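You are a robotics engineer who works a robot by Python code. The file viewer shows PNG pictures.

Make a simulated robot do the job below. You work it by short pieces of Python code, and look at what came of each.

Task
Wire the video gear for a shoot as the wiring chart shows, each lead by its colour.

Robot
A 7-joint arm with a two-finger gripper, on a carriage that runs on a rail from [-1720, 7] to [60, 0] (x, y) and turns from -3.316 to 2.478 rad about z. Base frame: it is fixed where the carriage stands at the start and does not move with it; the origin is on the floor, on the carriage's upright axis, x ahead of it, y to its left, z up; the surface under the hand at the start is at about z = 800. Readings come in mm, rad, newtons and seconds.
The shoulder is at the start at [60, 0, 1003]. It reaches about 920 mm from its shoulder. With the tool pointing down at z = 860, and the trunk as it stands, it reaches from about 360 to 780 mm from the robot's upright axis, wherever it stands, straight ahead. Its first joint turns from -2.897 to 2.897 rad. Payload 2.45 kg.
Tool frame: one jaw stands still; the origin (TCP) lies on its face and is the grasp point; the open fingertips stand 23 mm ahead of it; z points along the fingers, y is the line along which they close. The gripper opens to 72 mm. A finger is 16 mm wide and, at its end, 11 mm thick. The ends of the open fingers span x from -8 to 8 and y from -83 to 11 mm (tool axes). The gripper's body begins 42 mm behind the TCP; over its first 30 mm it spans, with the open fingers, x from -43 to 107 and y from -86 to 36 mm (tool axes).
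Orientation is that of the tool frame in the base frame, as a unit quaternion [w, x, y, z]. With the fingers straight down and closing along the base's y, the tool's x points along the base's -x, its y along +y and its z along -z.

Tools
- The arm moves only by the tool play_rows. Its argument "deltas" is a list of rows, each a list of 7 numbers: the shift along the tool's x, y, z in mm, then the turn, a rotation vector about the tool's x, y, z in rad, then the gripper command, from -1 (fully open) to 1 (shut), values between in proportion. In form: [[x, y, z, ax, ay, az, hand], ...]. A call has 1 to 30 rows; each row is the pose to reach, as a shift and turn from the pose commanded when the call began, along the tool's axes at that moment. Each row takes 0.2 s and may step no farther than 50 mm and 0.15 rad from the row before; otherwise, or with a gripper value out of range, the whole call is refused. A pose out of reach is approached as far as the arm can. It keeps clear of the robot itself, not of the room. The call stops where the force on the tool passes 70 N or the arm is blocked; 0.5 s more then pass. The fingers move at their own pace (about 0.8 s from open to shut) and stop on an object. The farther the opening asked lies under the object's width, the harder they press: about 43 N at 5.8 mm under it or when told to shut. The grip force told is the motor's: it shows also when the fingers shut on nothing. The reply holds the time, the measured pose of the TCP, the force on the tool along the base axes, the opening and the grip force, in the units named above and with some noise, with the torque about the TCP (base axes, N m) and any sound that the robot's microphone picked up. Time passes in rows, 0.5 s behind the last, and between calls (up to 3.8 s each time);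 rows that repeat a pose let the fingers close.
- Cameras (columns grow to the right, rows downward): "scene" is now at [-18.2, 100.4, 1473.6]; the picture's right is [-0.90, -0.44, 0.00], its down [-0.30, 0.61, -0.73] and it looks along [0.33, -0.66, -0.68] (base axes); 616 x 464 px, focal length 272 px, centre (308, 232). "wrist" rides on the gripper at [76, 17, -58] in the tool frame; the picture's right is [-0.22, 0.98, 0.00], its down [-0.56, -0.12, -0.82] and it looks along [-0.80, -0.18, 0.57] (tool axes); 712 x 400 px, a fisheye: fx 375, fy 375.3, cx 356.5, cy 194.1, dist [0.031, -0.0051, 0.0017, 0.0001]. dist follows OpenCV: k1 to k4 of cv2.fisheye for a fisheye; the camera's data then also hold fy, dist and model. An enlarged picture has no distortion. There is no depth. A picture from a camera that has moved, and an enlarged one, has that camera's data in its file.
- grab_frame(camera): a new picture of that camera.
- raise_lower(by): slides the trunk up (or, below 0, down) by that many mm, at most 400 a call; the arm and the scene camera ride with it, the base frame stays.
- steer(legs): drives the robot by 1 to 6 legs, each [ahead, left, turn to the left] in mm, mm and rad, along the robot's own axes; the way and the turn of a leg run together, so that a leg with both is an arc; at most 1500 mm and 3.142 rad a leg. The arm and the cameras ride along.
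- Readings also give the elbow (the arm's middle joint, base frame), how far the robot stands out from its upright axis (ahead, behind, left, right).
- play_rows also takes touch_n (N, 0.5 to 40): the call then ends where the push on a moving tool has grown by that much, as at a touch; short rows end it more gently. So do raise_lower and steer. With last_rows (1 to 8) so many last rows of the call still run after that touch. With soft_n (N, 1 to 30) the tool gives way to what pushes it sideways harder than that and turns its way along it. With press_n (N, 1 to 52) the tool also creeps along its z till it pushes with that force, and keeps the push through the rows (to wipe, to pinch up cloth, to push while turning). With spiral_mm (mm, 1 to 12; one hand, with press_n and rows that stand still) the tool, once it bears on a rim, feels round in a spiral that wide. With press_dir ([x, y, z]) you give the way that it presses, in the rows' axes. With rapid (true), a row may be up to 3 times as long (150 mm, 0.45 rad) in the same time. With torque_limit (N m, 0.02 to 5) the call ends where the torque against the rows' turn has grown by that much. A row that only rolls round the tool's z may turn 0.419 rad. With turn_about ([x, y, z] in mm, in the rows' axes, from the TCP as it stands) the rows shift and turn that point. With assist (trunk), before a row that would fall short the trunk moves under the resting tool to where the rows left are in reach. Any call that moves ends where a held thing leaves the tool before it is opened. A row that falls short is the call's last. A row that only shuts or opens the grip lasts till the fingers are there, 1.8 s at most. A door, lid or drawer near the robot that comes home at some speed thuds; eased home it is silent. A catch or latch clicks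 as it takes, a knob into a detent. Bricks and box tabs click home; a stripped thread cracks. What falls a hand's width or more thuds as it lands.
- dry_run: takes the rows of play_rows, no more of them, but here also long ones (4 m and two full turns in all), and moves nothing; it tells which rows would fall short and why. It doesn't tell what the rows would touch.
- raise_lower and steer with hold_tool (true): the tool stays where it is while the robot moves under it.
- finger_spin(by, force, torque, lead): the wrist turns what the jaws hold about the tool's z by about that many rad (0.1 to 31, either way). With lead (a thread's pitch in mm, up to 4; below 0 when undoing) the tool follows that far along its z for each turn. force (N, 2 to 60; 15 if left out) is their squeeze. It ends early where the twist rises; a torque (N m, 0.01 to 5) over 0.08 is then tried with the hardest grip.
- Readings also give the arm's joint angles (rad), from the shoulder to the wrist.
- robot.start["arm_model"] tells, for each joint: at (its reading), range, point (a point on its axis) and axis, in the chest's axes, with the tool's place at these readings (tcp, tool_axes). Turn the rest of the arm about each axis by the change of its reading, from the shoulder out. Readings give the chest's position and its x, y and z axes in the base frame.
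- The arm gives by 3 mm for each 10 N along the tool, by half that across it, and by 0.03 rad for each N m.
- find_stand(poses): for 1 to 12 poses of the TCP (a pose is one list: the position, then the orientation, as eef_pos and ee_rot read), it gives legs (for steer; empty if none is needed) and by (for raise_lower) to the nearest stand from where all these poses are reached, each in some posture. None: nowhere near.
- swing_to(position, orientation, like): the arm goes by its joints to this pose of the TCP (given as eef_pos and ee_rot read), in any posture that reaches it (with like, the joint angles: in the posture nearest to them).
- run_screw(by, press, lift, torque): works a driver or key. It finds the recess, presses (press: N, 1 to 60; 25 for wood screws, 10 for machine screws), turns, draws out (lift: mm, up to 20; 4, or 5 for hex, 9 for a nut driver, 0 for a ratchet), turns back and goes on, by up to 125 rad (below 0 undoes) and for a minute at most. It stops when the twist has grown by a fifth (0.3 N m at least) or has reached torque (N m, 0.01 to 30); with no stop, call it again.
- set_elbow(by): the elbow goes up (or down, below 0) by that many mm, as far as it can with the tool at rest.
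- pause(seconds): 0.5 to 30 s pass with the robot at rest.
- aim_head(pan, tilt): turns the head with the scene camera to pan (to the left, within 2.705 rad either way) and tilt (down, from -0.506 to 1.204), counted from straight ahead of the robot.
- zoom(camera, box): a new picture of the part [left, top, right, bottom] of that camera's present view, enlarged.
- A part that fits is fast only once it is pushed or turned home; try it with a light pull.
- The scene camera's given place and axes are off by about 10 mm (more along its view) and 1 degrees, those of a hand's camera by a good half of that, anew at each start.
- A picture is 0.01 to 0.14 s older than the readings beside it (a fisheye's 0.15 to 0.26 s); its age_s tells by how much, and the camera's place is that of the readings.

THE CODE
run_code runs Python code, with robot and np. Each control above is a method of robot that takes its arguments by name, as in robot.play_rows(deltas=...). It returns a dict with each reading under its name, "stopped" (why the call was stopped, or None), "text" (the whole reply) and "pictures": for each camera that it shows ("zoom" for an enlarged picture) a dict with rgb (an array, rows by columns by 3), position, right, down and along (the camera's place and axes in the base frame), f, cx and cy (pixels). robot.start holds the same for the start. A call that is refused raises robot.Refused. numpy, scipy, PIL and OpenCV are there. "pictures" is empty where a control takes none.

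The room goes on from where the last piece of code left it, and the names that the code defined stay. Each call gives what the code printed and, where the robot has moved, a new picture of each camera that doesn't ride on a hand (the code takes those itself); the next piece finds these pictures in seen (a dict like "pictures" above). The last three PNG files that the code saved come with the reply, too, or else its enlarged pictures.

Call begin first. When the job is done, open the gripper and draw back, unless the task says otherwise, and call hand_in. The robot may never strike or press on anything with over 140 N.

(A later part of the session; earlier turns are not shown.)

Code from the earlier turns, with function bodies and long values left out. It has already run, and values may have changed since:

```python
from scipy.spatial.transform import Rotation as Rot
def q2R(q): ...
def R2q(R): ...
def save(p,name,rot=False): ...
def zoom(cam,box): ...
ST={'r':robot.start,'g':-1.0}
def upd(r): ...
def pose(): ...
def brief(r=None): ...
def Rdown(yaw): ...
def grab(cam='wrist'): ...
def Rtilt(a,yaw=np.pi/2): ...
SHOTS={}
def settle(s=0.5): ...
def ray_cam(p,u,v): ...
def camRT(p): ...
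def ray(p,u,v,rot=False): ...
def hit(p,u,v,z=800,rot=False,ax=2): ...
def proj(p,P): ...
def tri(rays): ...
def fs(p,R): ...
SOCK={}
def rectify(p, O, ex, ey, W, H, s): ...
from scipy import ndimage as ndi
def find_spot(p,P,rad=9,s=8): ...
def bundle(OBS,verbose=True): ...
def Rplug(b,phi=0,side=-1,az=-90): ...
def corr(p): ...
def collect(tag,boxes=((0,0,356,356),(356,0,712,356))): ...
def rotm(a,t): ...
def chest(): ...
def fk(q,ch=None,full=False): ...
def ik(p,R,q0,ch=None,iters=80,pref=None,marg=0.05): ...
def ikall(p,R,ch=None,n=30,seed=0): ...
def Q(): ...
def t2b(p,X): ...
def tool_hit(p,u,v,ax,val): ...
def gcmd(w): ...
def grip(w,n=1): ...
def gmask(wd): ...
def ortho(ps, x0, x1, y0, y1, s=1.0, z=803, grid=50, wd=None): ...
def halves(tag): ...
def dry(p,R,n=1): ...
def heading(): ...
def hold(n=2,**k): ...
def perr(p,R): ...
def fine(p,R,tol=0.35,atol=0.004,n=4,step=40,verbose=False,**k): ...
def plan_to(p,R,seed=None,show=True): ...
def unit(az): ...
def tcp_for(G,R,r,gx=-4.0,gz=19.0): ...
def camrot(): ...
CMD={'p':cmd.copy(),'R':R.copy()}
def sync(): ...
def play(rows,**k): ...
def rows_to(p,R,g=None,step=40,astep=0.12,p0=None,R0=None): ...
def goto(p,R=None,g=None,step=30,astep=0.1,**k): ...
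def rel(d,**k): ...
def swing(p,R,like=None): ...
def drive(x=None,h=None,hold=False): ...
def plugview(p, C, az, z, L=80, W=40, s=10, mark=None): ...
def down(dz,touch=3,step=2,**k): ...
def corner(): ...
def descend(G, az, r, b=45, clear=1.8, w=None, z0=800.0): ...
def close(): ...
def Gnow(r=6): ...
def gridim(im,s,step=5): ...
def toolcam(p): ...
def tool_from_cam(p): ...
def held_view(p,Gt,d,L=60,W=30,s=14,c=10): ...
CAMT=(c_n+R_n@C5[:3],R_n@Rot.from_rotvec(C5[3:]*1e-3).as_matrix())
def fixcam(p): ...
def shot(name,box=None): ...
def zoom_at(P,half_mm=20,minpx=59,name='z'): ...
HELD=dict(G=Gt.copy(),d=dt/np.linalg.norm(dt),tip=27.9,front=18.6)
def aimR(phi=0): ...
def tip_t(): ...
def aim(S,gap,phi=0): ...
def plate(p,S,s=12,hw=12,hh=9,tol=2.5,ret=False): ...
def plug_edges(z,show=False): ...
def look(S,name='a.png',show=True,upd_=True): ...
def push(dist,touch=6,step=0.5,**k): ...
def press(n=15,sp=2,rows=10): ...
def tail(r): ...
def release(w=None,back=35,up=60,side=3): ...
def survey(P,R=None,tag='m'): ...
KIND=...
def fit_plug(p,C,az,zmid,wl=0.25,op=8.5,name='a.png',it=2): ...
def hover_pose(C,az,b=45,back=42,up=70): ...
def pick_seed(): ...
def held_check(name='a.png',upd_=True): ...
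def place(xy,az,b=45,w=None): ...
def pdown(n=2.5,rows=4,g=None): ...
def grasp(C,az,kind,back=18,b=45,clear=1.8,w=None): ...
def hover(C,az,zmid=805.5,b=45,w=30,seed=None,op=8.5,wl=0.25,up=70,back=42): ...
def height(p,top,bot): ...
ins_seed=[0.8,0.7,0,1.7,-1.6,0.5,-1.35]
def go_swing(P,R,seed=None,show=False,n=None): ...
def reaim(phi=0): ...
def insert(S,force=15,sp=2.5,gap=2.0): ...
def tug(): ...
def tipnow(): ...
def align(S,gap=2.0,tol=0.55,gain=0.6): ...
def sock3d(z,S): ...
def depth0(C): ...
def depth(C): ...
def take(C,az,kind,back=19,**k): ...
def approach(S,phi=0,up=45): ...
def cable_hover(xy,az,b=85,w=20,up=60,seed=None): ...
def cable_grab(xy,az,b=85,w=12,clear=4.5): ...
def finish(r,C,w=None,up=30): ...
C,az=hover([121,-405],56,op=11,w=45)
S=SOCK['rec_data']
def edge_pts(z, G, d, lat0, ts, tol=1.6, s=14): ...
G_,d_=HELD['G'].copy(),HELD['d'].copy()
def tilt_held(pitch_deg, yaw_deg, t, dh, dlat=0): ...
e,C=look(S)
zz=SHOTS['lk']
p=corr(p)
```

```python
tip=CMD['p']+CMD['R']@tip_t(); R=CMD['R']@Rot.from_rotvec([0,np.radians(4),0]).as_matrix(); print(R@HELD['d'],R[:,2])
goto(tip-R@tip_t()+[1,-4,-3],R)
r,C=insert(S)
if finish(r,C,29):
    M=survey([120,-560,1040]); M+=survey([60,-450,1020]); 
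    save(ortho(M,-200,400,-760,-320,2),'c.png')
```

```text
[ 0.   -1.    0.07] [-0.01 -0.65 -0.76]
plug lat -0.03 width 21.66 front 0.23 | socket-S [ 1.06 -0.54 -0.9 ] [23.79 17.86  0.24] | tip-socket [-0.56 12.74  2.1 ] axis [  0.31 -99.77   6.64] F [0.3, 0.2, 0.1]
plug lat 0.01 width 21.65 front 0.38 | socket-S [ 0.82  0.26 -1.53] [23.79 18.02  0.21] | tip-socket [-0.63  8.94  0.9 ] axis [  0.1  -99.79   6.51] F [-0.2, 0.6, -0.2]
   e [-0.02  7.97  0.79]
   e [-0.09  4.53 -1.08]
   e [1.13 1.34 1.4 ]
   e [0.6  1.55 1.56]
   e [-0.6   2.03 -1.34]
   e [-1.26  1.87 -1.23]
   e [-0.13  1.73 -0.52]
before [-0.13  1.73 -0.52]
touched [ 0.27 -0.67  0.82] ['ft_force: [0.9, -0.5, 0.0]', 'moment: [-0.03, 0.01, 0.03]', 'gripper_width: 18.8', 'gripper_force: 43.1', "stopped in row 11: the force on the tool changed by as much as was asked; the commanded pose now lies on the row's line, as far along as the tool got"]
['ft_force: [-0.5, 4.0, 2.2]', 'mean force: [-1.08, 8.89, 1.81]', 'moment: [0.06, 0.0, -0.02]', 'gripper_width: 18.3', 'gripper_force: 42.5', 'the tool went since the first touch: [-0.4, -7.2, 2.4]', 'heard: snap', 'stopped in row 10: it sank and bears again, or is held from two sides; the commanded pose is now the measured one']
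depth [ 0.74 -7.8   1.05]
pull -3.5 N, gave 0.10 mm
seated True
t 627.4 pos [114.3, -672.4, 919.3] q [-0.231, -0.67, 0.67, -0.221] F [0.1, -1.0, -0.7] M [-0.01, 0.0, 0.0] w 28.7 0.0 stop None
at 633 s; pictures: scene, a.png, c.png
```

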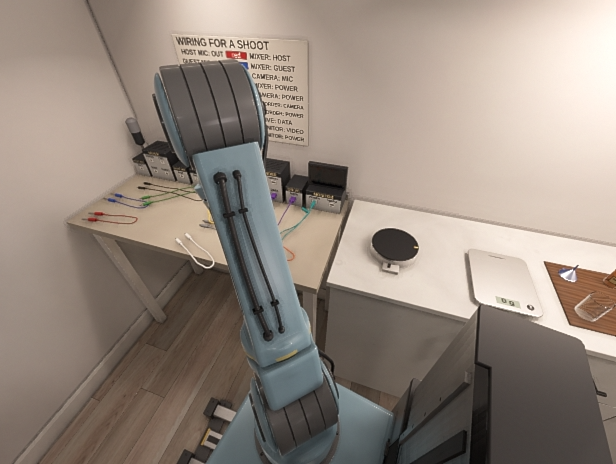

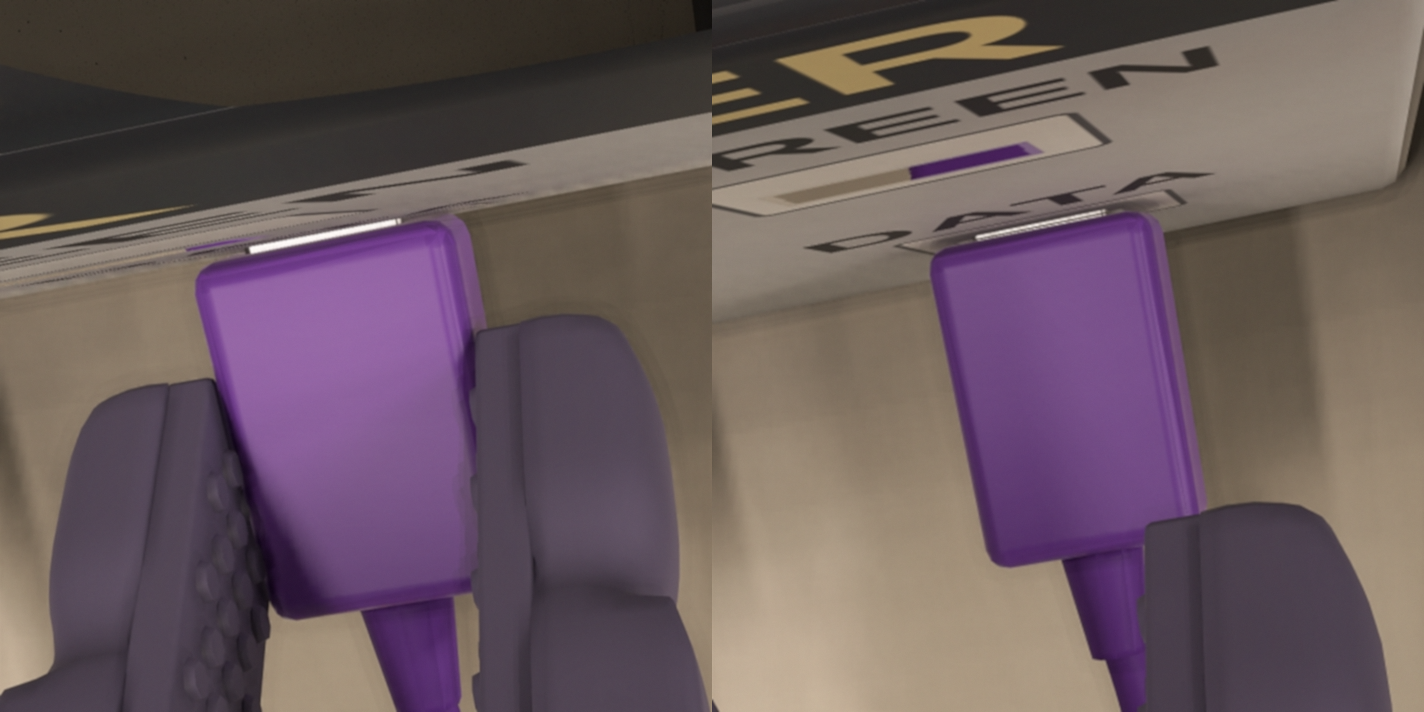

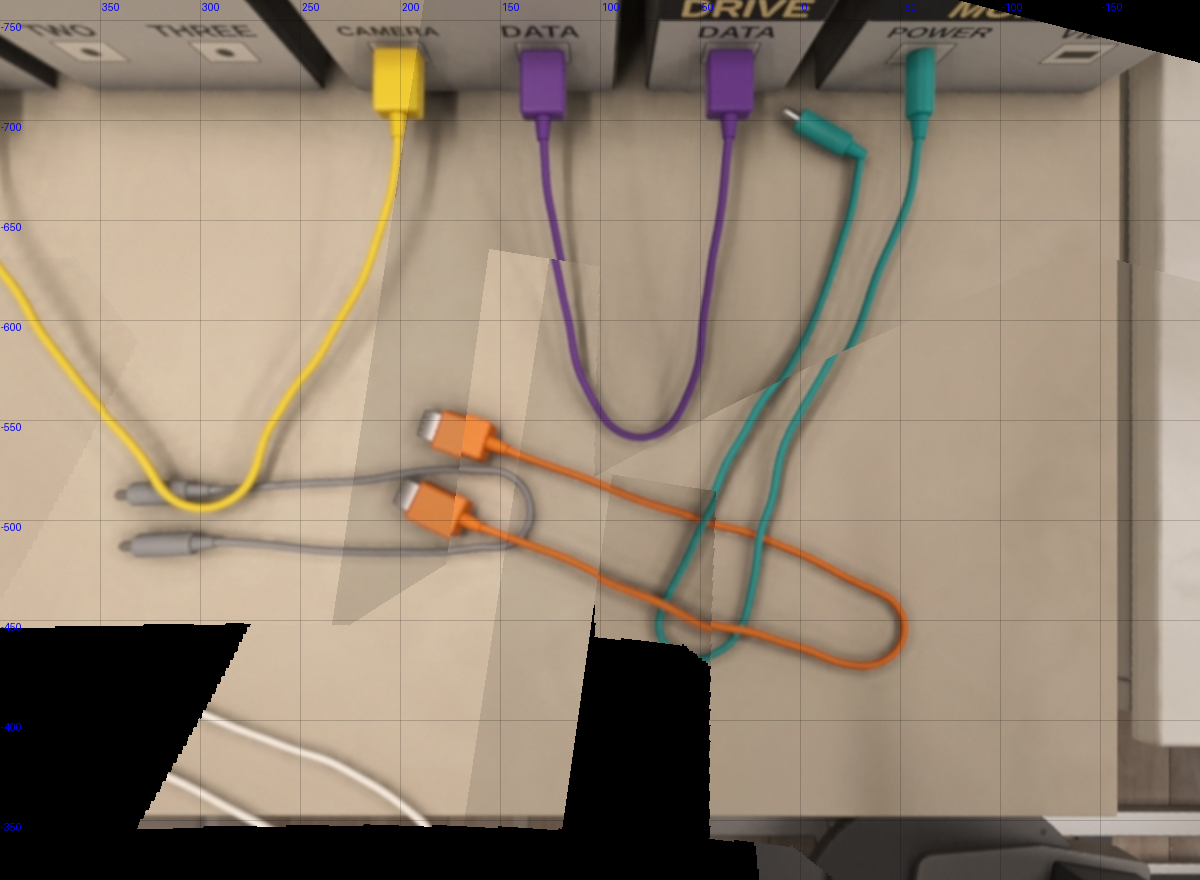

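```python
def inspect(names,zt=975,name='a.png',dx=0):
    R=Rplug(53); ims=[]
    for n in names:
        S_=SOCK[n]; cam=np.array([S_[0]+dx,-713.5,0]); T=cam-R@CAMT[0]; T[2]=zt
        goto(T,R); settle(); z=zoom_at(S_+[0,10,0],20)
        im=gridim(rectify(z,S_+[0,10,2],[-1,0,0],[0,1,0],30,44,14),14); ims.append(im); print(n,z['position'])
    save(np.hstack(ims),name)
grip(72); goto([120,-640,1000],Rplug(53))
inspect(['rec_cam','rec_data','drive'])
```

```text
rec_cam [ 188.85 -714.46 1075.92]
rec_data [ 123.36 -711.6  1075.18]
drive [  39.3  -714.86 1075.13]
at 640 s; pictures: scene, a.png
```

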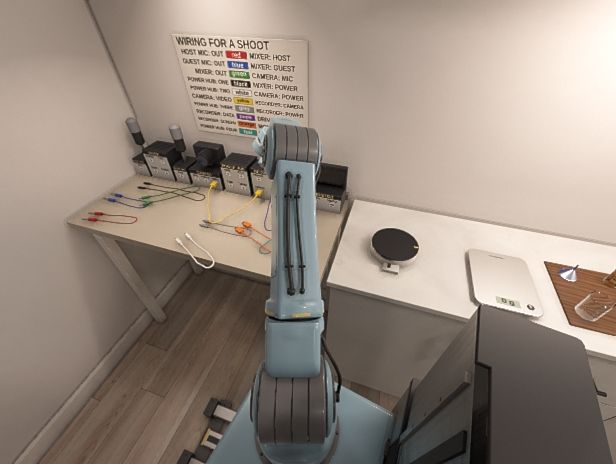

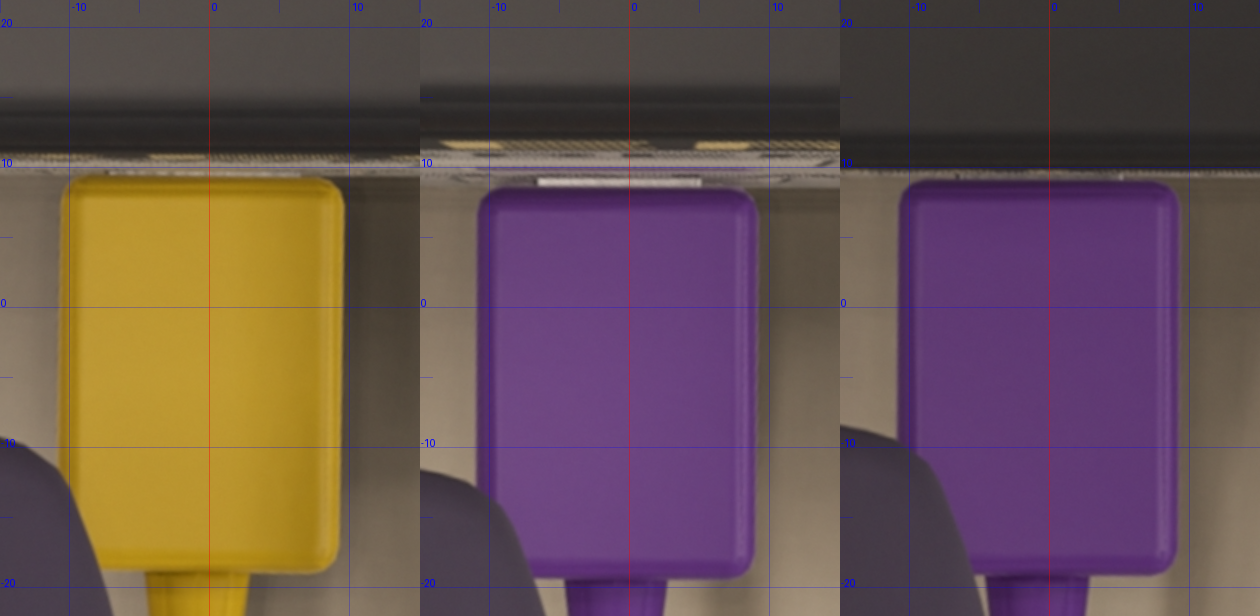

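```python
R=Rplug(45); Gw=np.array([SOCK['rec_data'][0]+1.0,-715.5+19,839.5]); T=Gw-R@np.array([-3.5,-9.9-1.8,17.5])
goto([T[0],-640,980],R,g=gcmd(29)); goto(T+[0,15,45],R,step=15); goto(T+[0,5,14],R,step=5); 
r=goto(T,R,step=2,touch_n=4); settle()
z=zoom_at(Gw,26); gt=z['tR'].T@(Gw-z['tp']); print(gt)
save(np.hstack([z['rgb'][:700],held_view(z,np.array([gt[0],-9.9,gt[2]]),np.array([.7071,0,.7071]),L=50,W=36,s=14,c=5)]),'a.png')
```

```text
[ -4.7  -11.82  17.21]
at 646 s; pictures: scene, a.png
```

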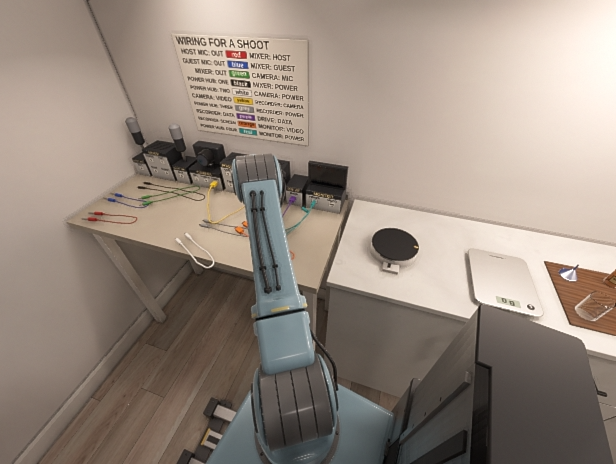

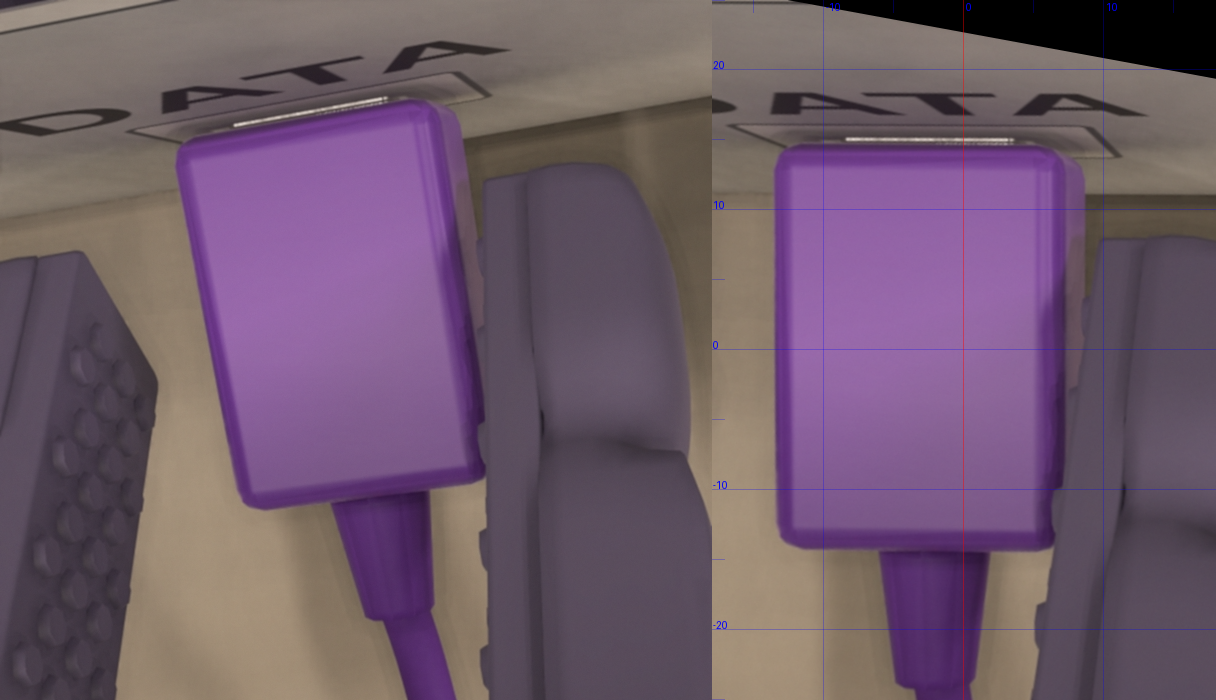

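```python
r=goto(CMD['p']+CMD['R'][:,1]*-2.0,step=0.7,touch_n=3); close()
a=zoom_at(Gw,26); y0=pose()[0]
r=press(18,0,12); print(tail(r),pose()[0]-y0)
r=rel([0,1.0,0]); hold(2)
for i in range(6):
    f=ST['r']['mean force'][1]
    if f<3: break
    rel([0,min(2,f/5),0]); hold(3)
brief(); b=zoom_at(Gw,26); save(np.hstack([a['rgb'],b['rgb']]),'b.png')
release(w=29,up=30); rel([0,40,80]); goto([120,-640,1000],Rplug(53),g=-1); inspect(['rec_data','drive'])
```

```text
t 648.5 pos [117.1, -687.3, 853.8] q [0.271, 0.653, -0.653, 0.271] F [0.6, -0.3, -0.1] M [0.0, 0.01, 0.01] w 18.8 42.7 stop None
['ft_force: [-1.6, 20.6, 1.7]', 'mean force: [-1.98, 17.07, 0.5]', 'moment: [0.39, -0.01, 0.0]', 'gripper_width: 18.8', 'gripper_force: 42.9'] [ 0.  -0.3  0.5]
t 655.4 pos [117.2, -687.4, 854.0] q [-0.27, -0.653, 0.654, -0.27] F [0.9, 2.5, 0.7] M [0.11, 0.0, -0.04] w 18.8 43.1 stop None
t 659.9 pos [113.3, -673.9, 915.8] q [0.27, 0.653, -0.653, 0.271] F [0.7, -0.3, -0.5] M [-0.03, -0.06, 0.0] w 28.9 0.1 stop None
rec_data [ 125.16 -715.61 1075.6 ]
drive [  41.01 -715.26 1073.15]
at 665 s; pictures: scene, b.png, a.png
```

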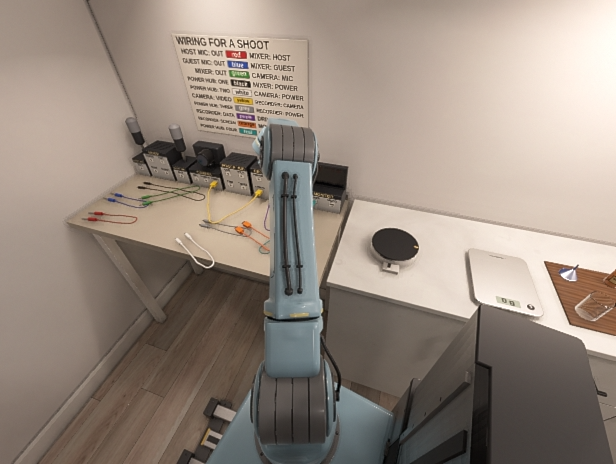

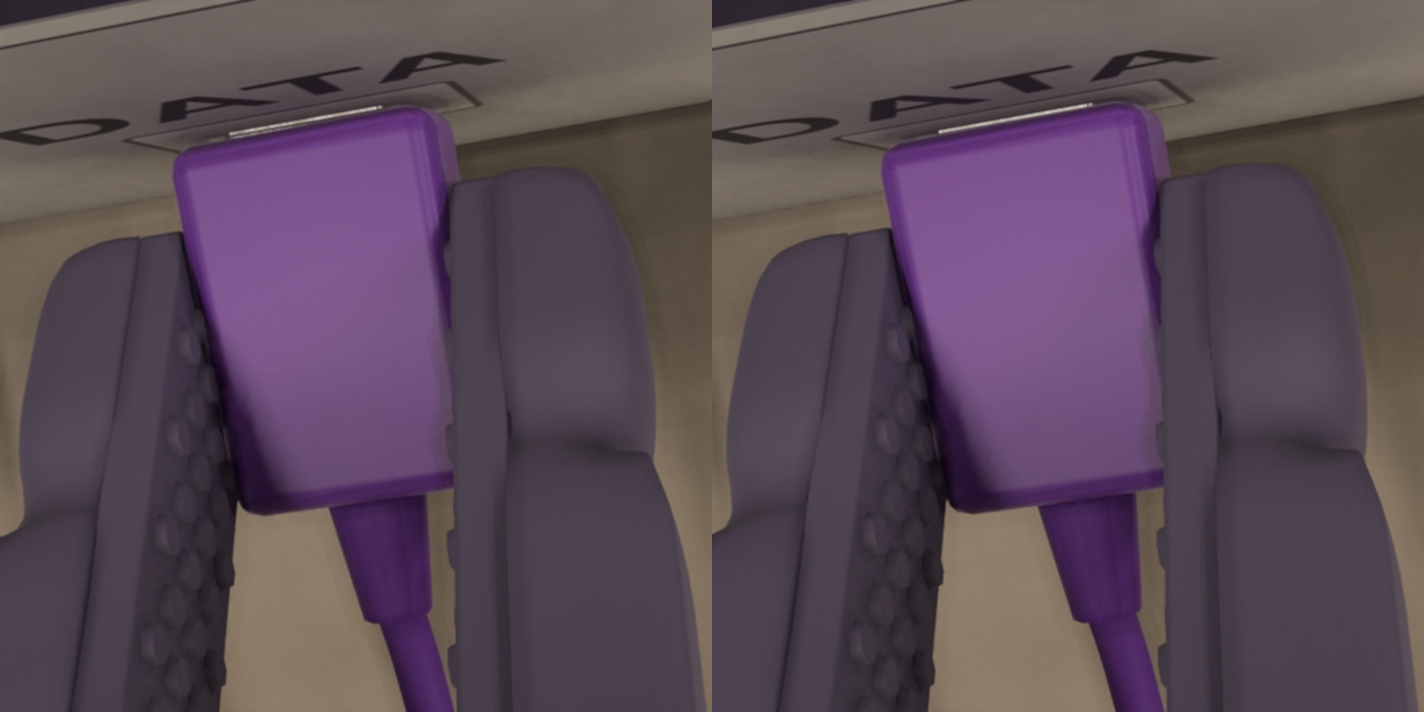

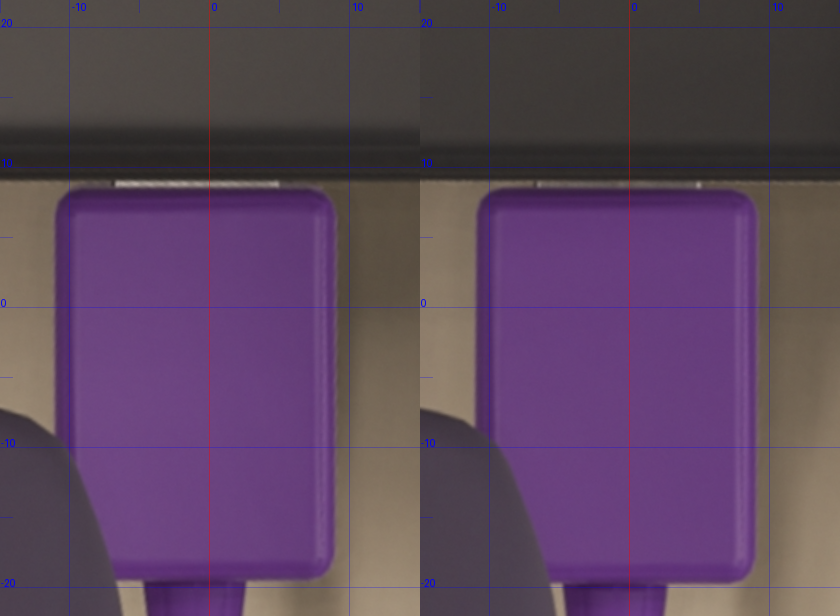

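```python
goto([150,-520,1020],Rplug(45)); 
C,az=hover([183,-508],-21,op=11,w=45)
save(plugview(SHOTS['z'],C,az,802,L=70,W=70),'b.png')
```

```text
q [ 0.96  0.64  0.06  1.86 -1.46 -0.52 -1.99]
plug centre [ 180.31 -506.5   805.5 ] az -26.0 width 21.0 length 29.3
at 672 s; pictures: scene, a.png, b.png
```

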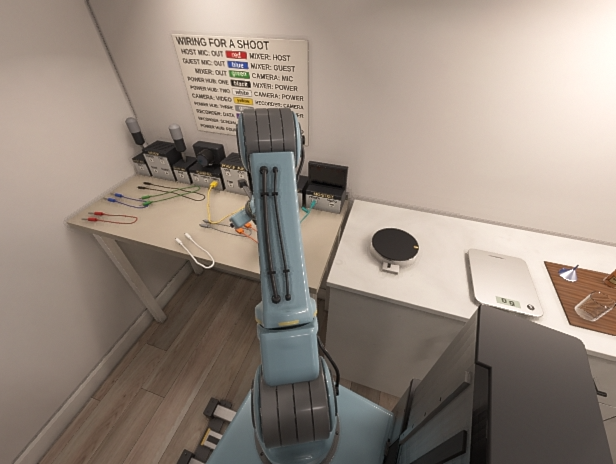

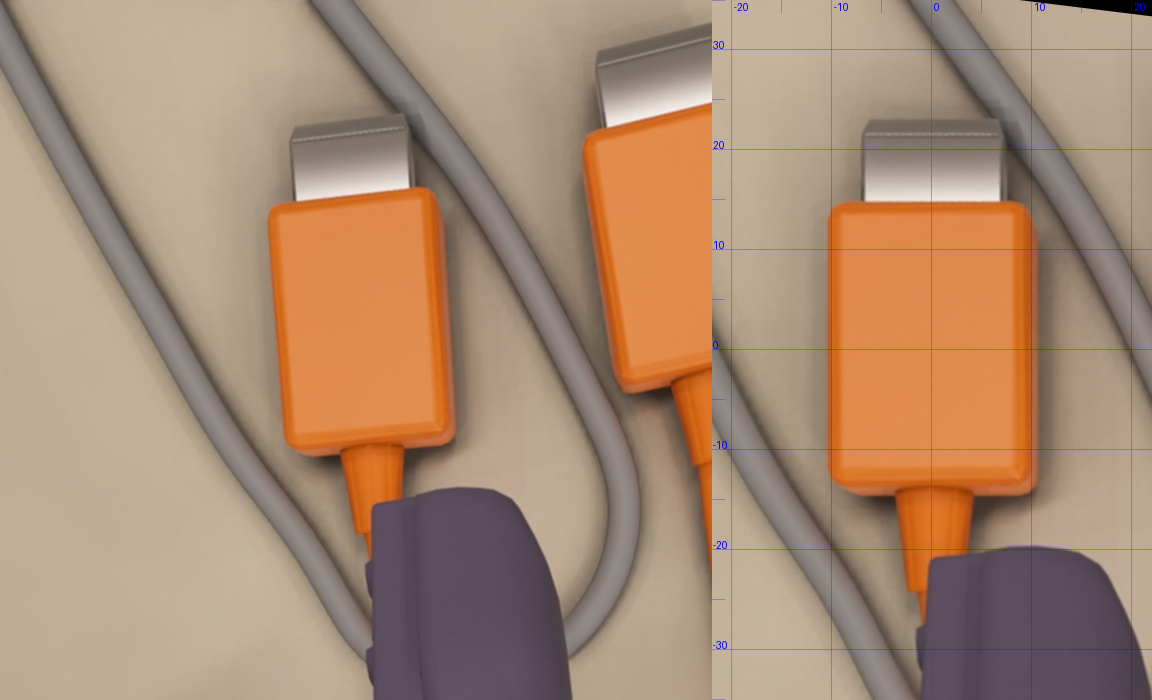

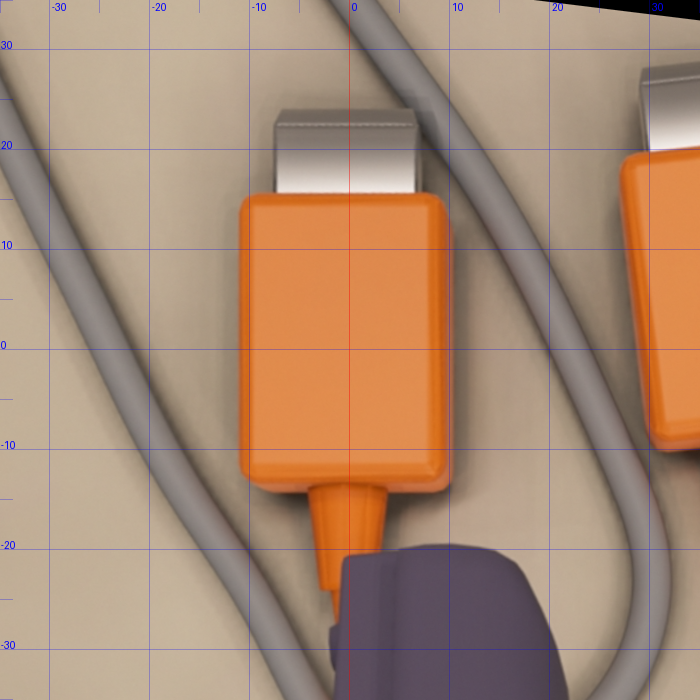

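```python
take(C,az,'hdmi',back=18,clear=1.4,w=23.5)
save(shot('w'),'w.png')
```

```text
err at 15 up [-0.12 -0.86  0.58]
stopped in row 13: the force on the tool changed by as much as was asked; the commanded pose now lies on the row's line, as far along as the tool got corner [ 171.5  -514.24  804.06] aim [ 171.75 -514.9   800.  ] F [-0.3, -0.5, 1.2]
UNEXPECTED HEIGHT 804.0620684548971
Traceback (most recent call last):
  File "code84", line 2, in <module>
    take(C,az,'hdmi',back=18,clear=1.4,w=23.5)
    ~~~~^^^^^^^^^^^^^^^^^^^^^^^^^^^^^^^^^^^^^^
  File "code66", line 6, in take
    if not ok: raise Exception('grasp failed')
               ^^^^^^^^^^^^^^^^^^^^^^^^^^^^^^^
Exception: grasp failed
at 679 s; pictures: scene, a.png
```

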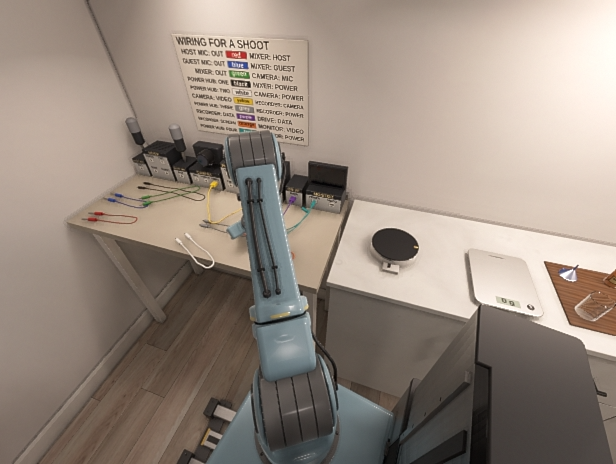

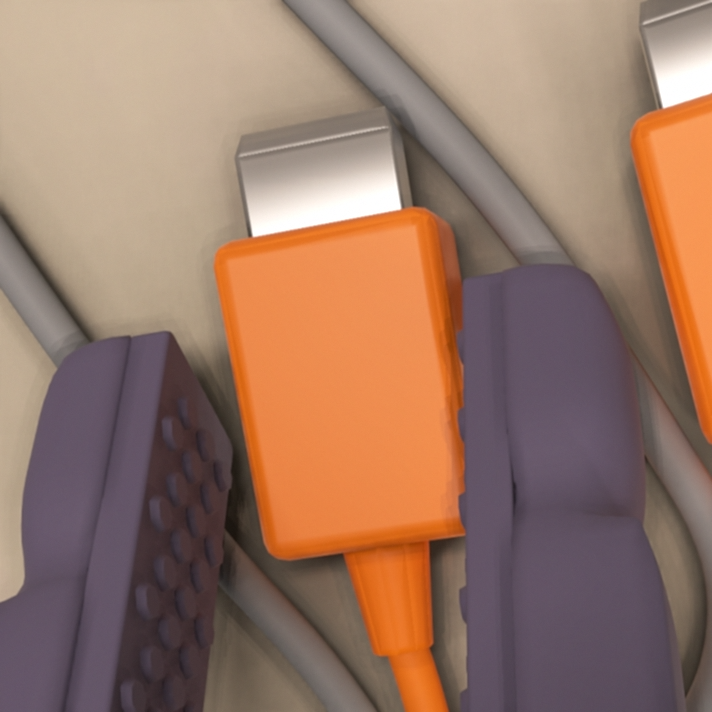

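```python
rel([0,0,0.8]); close()
r=rel([0,0,10],step=3,touch_n=4); r=rel([0,0,20],step=6,touch_n=4); brief()
save(shot('w'),'w.png')
R=Rplug(45,0,-1,-2); T=np.array([175,-440,803.5])-R@np.array([-8,0,23])
goto(T+[0,0,30],R,step=10,touch_n=4); goto(T+[0,0,8],R,step=5); r=down(12,3,1.2); print(corner())
release(w=28,back=25,up=45,side=2.5); settle()
goto(hover_pose([180,-428],-2)[0]); settle(); z=zoom_at([180,-428,806],45); C,az=fit_plug(z,[180,-428],-2,805.5,op=11)
```

```text
t 680.3 pos [162.4, -509.1, 825.7] q [0.086, 0.9, -0.209, 0.371] F [0.7, 0.3, -0.4] M [0.01, -0.02, -0.01] w 18.1 42.8 stop None
t 682.7 pos [161.9, -509.5, 855.5] q [0.086, 0.901, -0.209, 0.371] F [0.1, 0.1, -1.0] M [0.02, -0.03, -0.02] w 18.1 42.7 stop None
[ 176.21 -440.63  803.99]
t 693.9 pos [153.4, -440.5, 892.6] q [0.008, 0.924, -0.017, 0.383] F [0.1, -0.7, 0.7] M [0.02, -0.05, -0.03] w 27.8 0.0 stop None
plug centre [ 178.18 -429.83  805.5 ] az -1.9 width 20.6 length 29.5
at 695 s; pictures: scene, w.png, a.png
```

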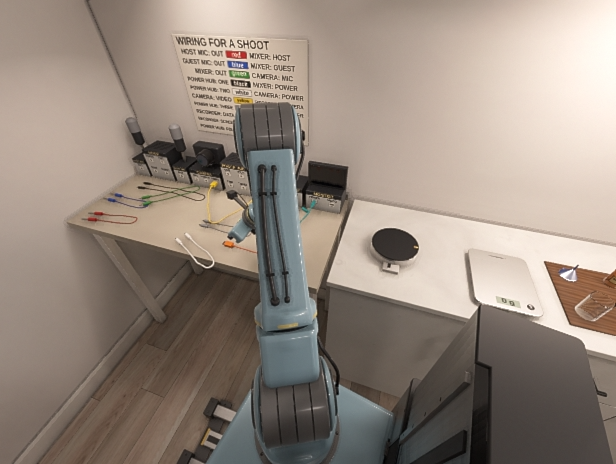

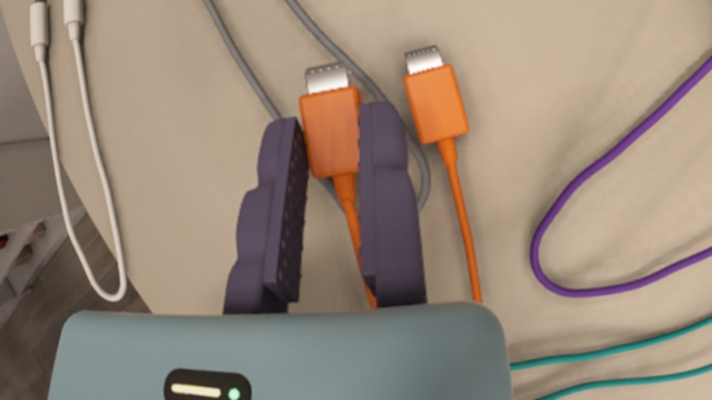

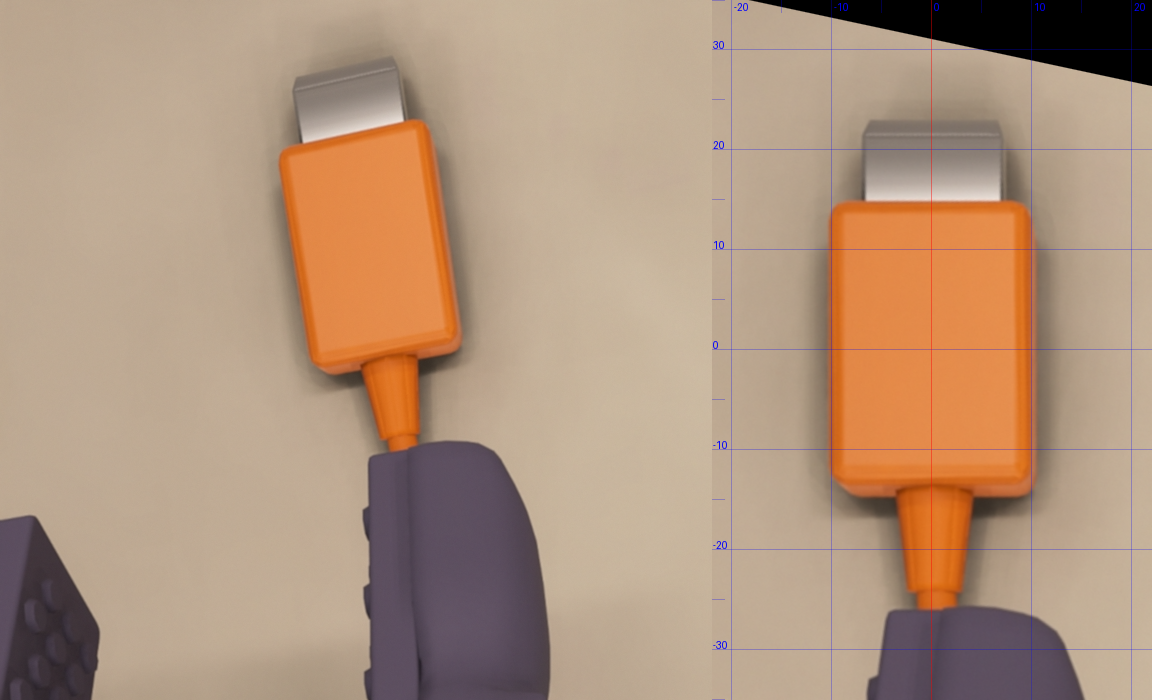

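```python
take(C,az,'hdmi')
place([108,-388],2,w=28)
goto([200,-470,1000],Rplug(45,0,-1,-10)); drive(x=-170)
C,az=hover([318,-488],2,w=30,wl=0.15)
save(shot('w'),'w.png')
```

```text
err at 15 up [ 0.2   0.7  -0.52]
stopped in row 15: the force on the tool changed by as much as was asked; the commanded pose now lies on the row's line, as far along as the tool got corner [ 174.01 -439.88  800.69] aim [ 172.8  -441.16  800.  ] F [-0.1, -0.7, -0.4]
pressed [ 172.46 -440.04  800.96] [2.2, 0.7, 3.0] [1.6, -0.36, 2.32]
t 704.3 pos [161.7, -439.8, 822.8] q [0.004, 0.923, -0.018, 0.384] F [1.0, 0.3, 3.0] M [-0.02, -0.03, -0.01] w 18.7 43.1 stop None
corner [ 172.37 -440.05  800.91]
held [-3.13 -9.85 18.78] [0.7  0.   0.71]
plug lat -0.10 width 21.66 front 1.44 w 18.7 F [-0.6, 0.2, -0.7]
stopped in row 11: the force on the tool changed by as much as was asked; the commanded pose now lies on the row's line, as far along as the tool got [ 106.67 -399.71  801.01]
t 717.3 pos [84.8, -402.2, 894.4] q [-0.008, 0.923, 0.016, 0.384] F [-0.1, 0.0, 0.0] M [0.0, -0.05, 0.0] w 27.8 0.1 stop None
carriage [-173.     2.  1001.6] -0.16159775446426822
q [ 0.94  0.73  0.    1.64 -1.74 -0.9  -1.78]
plug centre [ 315.57 -489.96  805.5 ] az 2.9 width 13.4 length 29.4
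at 724 s; pictures: scene, h.png, a.png, w.png
```

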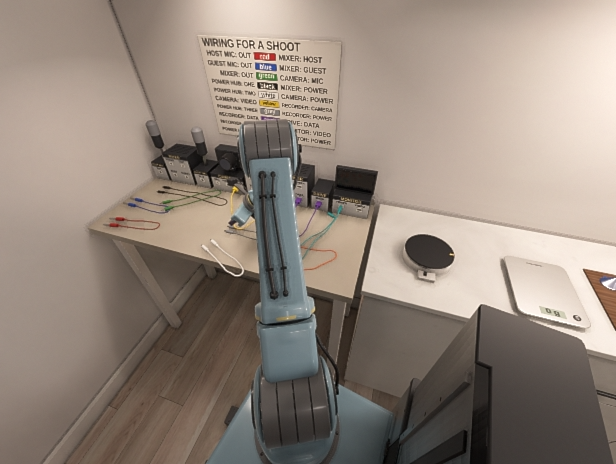

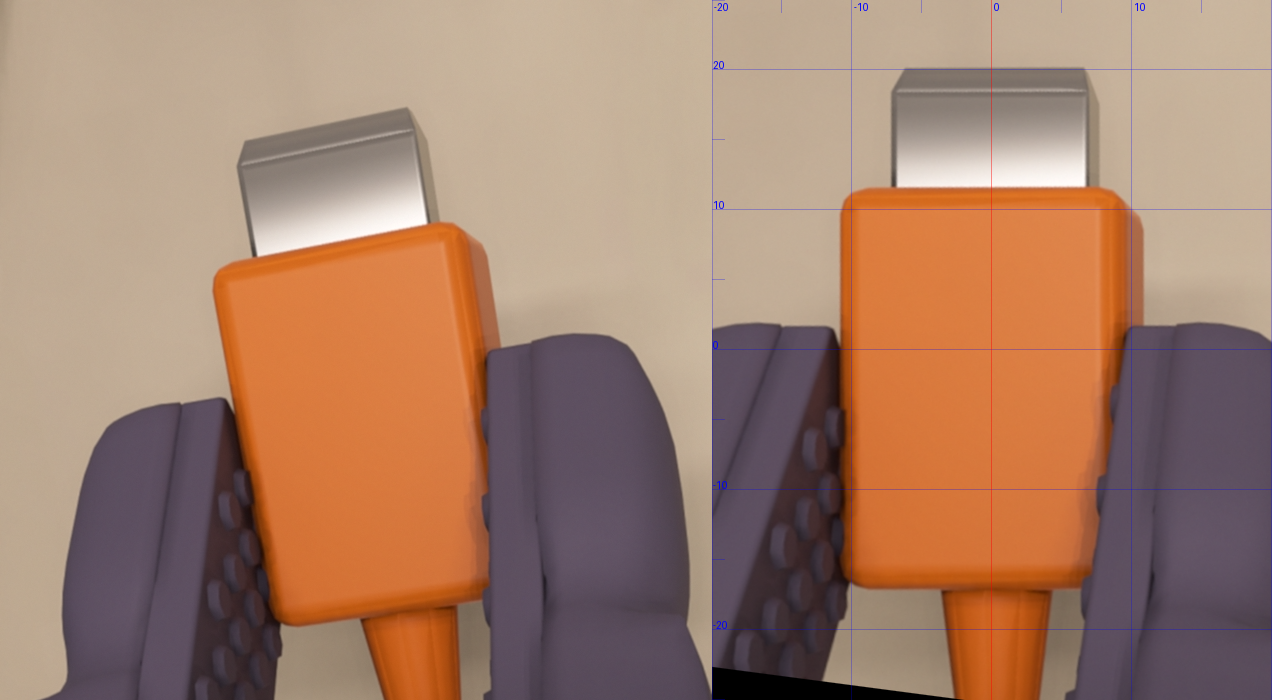

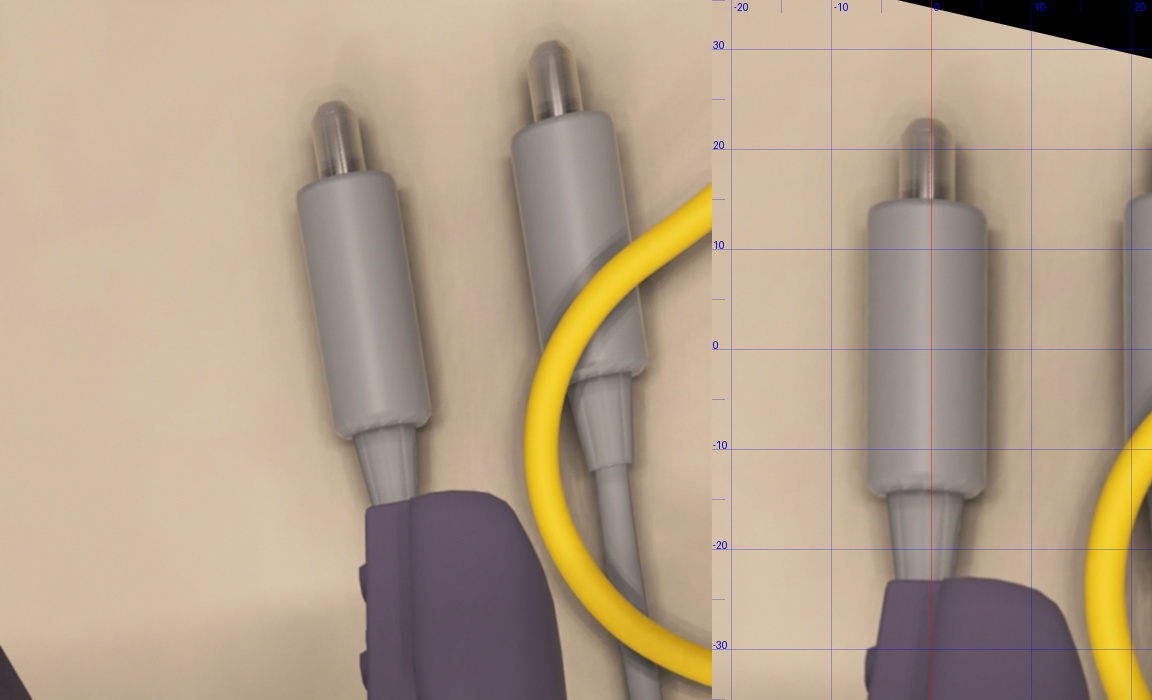

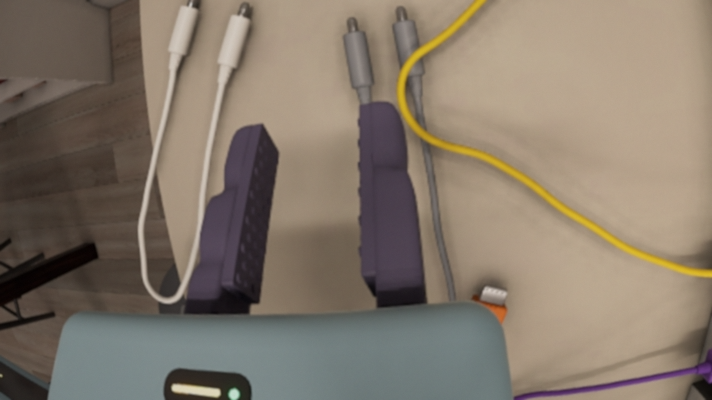

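```python
take(C+unit(az+90)*0.4,az,'barrel',back=18,clear=1.4)
goto([270,-520,940],touch_n=4)
go_swing([260,-570,950],Rplug(45),ins_seed); save(shot('w'),'w.png')
drive(x=-130,hold=True)
S=SOCK['hub3']; e,C=approach(S)
```

```text
err at 15 up [ 0.92  1.58 -1.52]
stopped in row 11: the force on the tool changed by as much as was asked; the commanded pose now lies on the row's line, as far along as the tool got corner [ 309.97 -497.5   804.97] aim [ 312.07 -497.05  800.  ] F [-0.3, 0.1, 1.5]
UNEXPECTED HEIGHT 804.9652916977001
Traceback (most recent call last):
  File "code87", line 2, in <module>
    take(C+unit(az+90)*0.4,az,'barrel',back=18,clear=1.4)
    ~~~~^^^^^^^^^^^^^^^^^^^^^^^^^^^^^^^^^^^^^^^^^^^^^^^^^
  File "code66", line 6, in take
    if not ok: raise Exception('grasp failed')
               ^^^^^^^^^^^^^^^^^^^^^^^^^^^^^^^
Exception: grasp failed
at 731 s; pictures: scene, a.png
```

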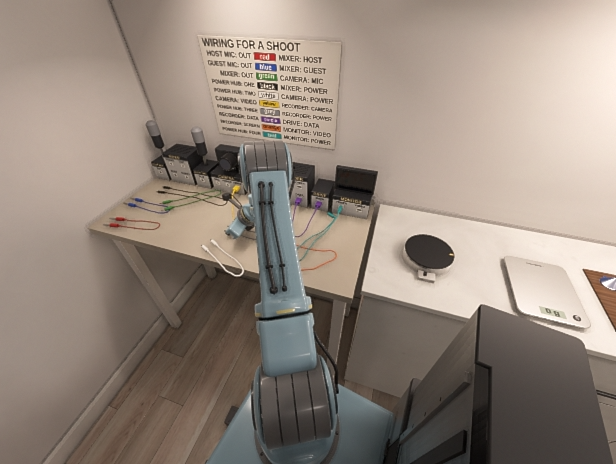

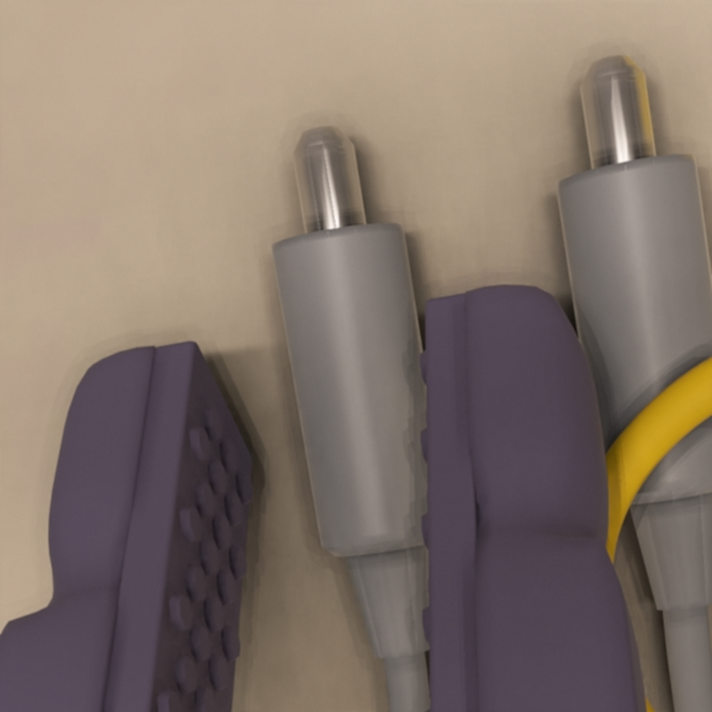

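```python
r=rel([0,5,-1],step=1,touch_n=4); r=rel([0,6,-1.5],step=1,touch_n=4); r=down(8,3,0.8); print(corner())
settle(); z=zoom_at([315,-479,806],32); save(np.hstack([z['rgb'][:700],plugview(z,[315,-479],3,805.7,L=70,W=44)]),'a.png')
```

```text
[ 311.77 -486.71  801.27]
at 737 s; pictures: scene, a.png
```

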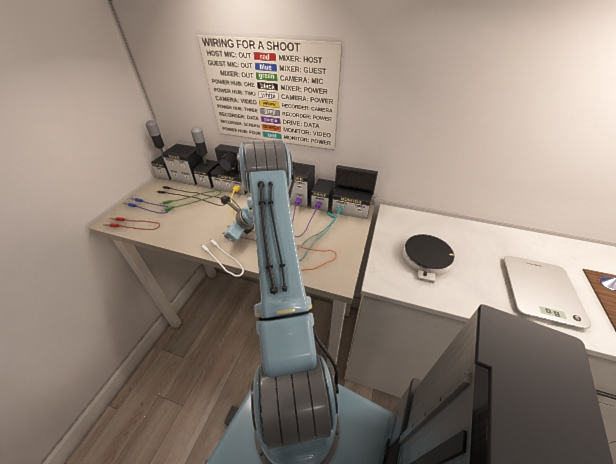

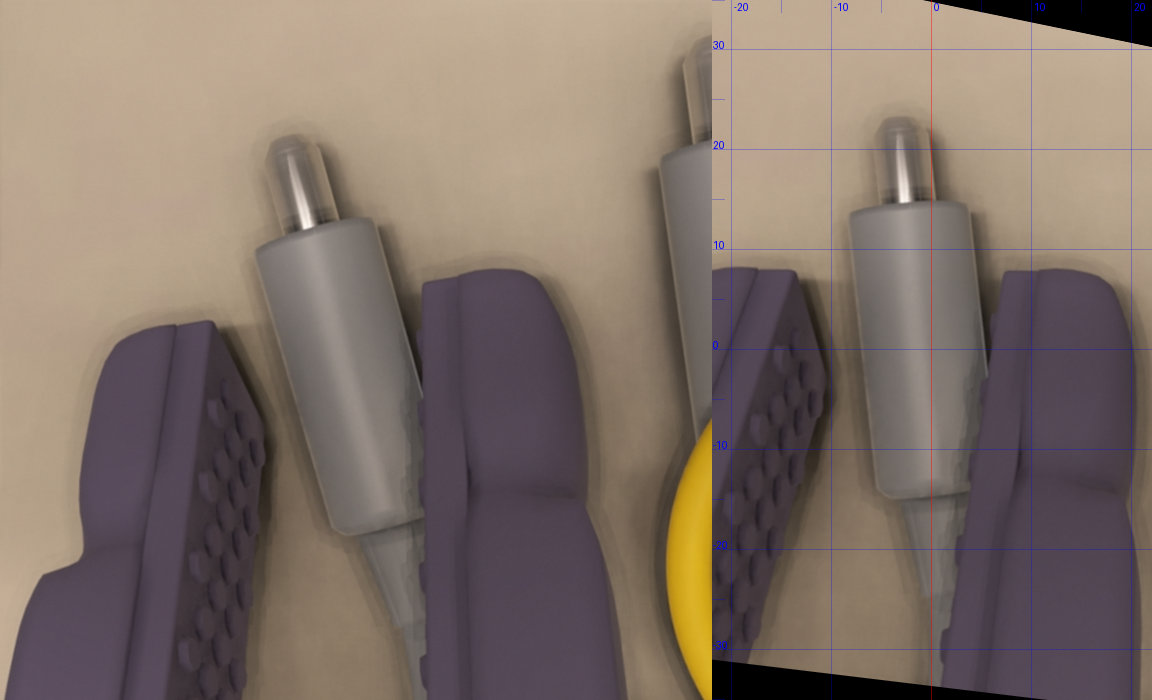

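```python
def clamp(G,az,kind,back):
    K=KIND[kind]
    r=pdown(); r=close(); print('corner',corner())
    tp,tR=pose(); Gt=tR.T@(np.array([G[0],G[1],corner()[2]+K['h']+1.1])-tp); Gt[1]=-r['gripper_width']/2-0.5
    d=tR.T@unit(az); d[1]=0; d/=np.linalg.norm(d)
    HELD.clear(); HELD.update(G=Gt,d=d,front=back,tip=back+K['tip'],r=K['r'],kind=kind)
    if kind=='barrel': HELD['r']=6.0
    r=rel([0,0,12],step=4,touch_n=5); r=rel([0,0,45],step=10,touch_n=5)
    return held_check('h.png')
def edges(nm='lk'):
    zz=SHOTS[nm]; f=HELD['front']; r=HELD['r']; G_,d_=HELD['G'],HELD['d']
    ts=f-np.array([2,3.5,5,6.5,8]); L=edge_pts(zz,G_,d_,-r,ts,1.0); Rr=edge_pts(zz,G_,d_,r,ts[:3],1.0)
    print(nm,'L',L,'slope %.3f'%np.polyfit(ts,L,1)[0],'R',Rr,'slope %.3f'%np.polyfit(ts[:3],Rr,1)[0])
clamp(np.array([315,-479,0])+unit(3)*-4,3,'barrel',18); edges('h')
goto([270,-520,940],touch_n=4)
go_swing([260,-570,950],Rplug(45),ins_seed); save(shot('w'),'w.png')
drive(x=-130,hold=True)
S=SOCK['hub3']; e,C=approach(S); edges()
```

```text
t 738.9 pos [300.8, -486.5, 822.9] q [-0.011, 0.923, 0.025, 0.385] F [0.5, 0.9, 2.9] M [0.06, 0.0, -0.01] w 10.3 41.9 stop None
corner [ 311.5  -485.89  801.03]
plug lat 0.48 width 11.97 front -0.39 w 10.3 F [0.3, -0.3, -0.6]
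h L [-5.98 -5.99 -6.   -6.04 -6.82] slope 0.115 R [5.99 5.96 5.94] slope 0.018
q [ 0.7   0.76  0.01  1.56 -1.4   0.59 -1.54]
carriage [-128.7    0.1 1000.8] -0.16169644717055678
[ 0.83  1.02 -0.03  1.32 -1.45  0.43 -1.5 ]
plug lat -0.13 width 11.93 front 0.47 | socket-S [ 1.33 -0.8  -1.51] [23.79 17.84  0.28] | tip-socket [-0.57 10.39  1.99] axis [   0.45 -100.      0.34] F [0.1, -0.2, -0.2]
lk L [-5.98 -5.96 -5.98 -7.03 -6.67] slope 0.163 R [5.96 5.97 5.97] slope -0.003
at 761 s; pictures: scene, h.png, w.png, a.png
```

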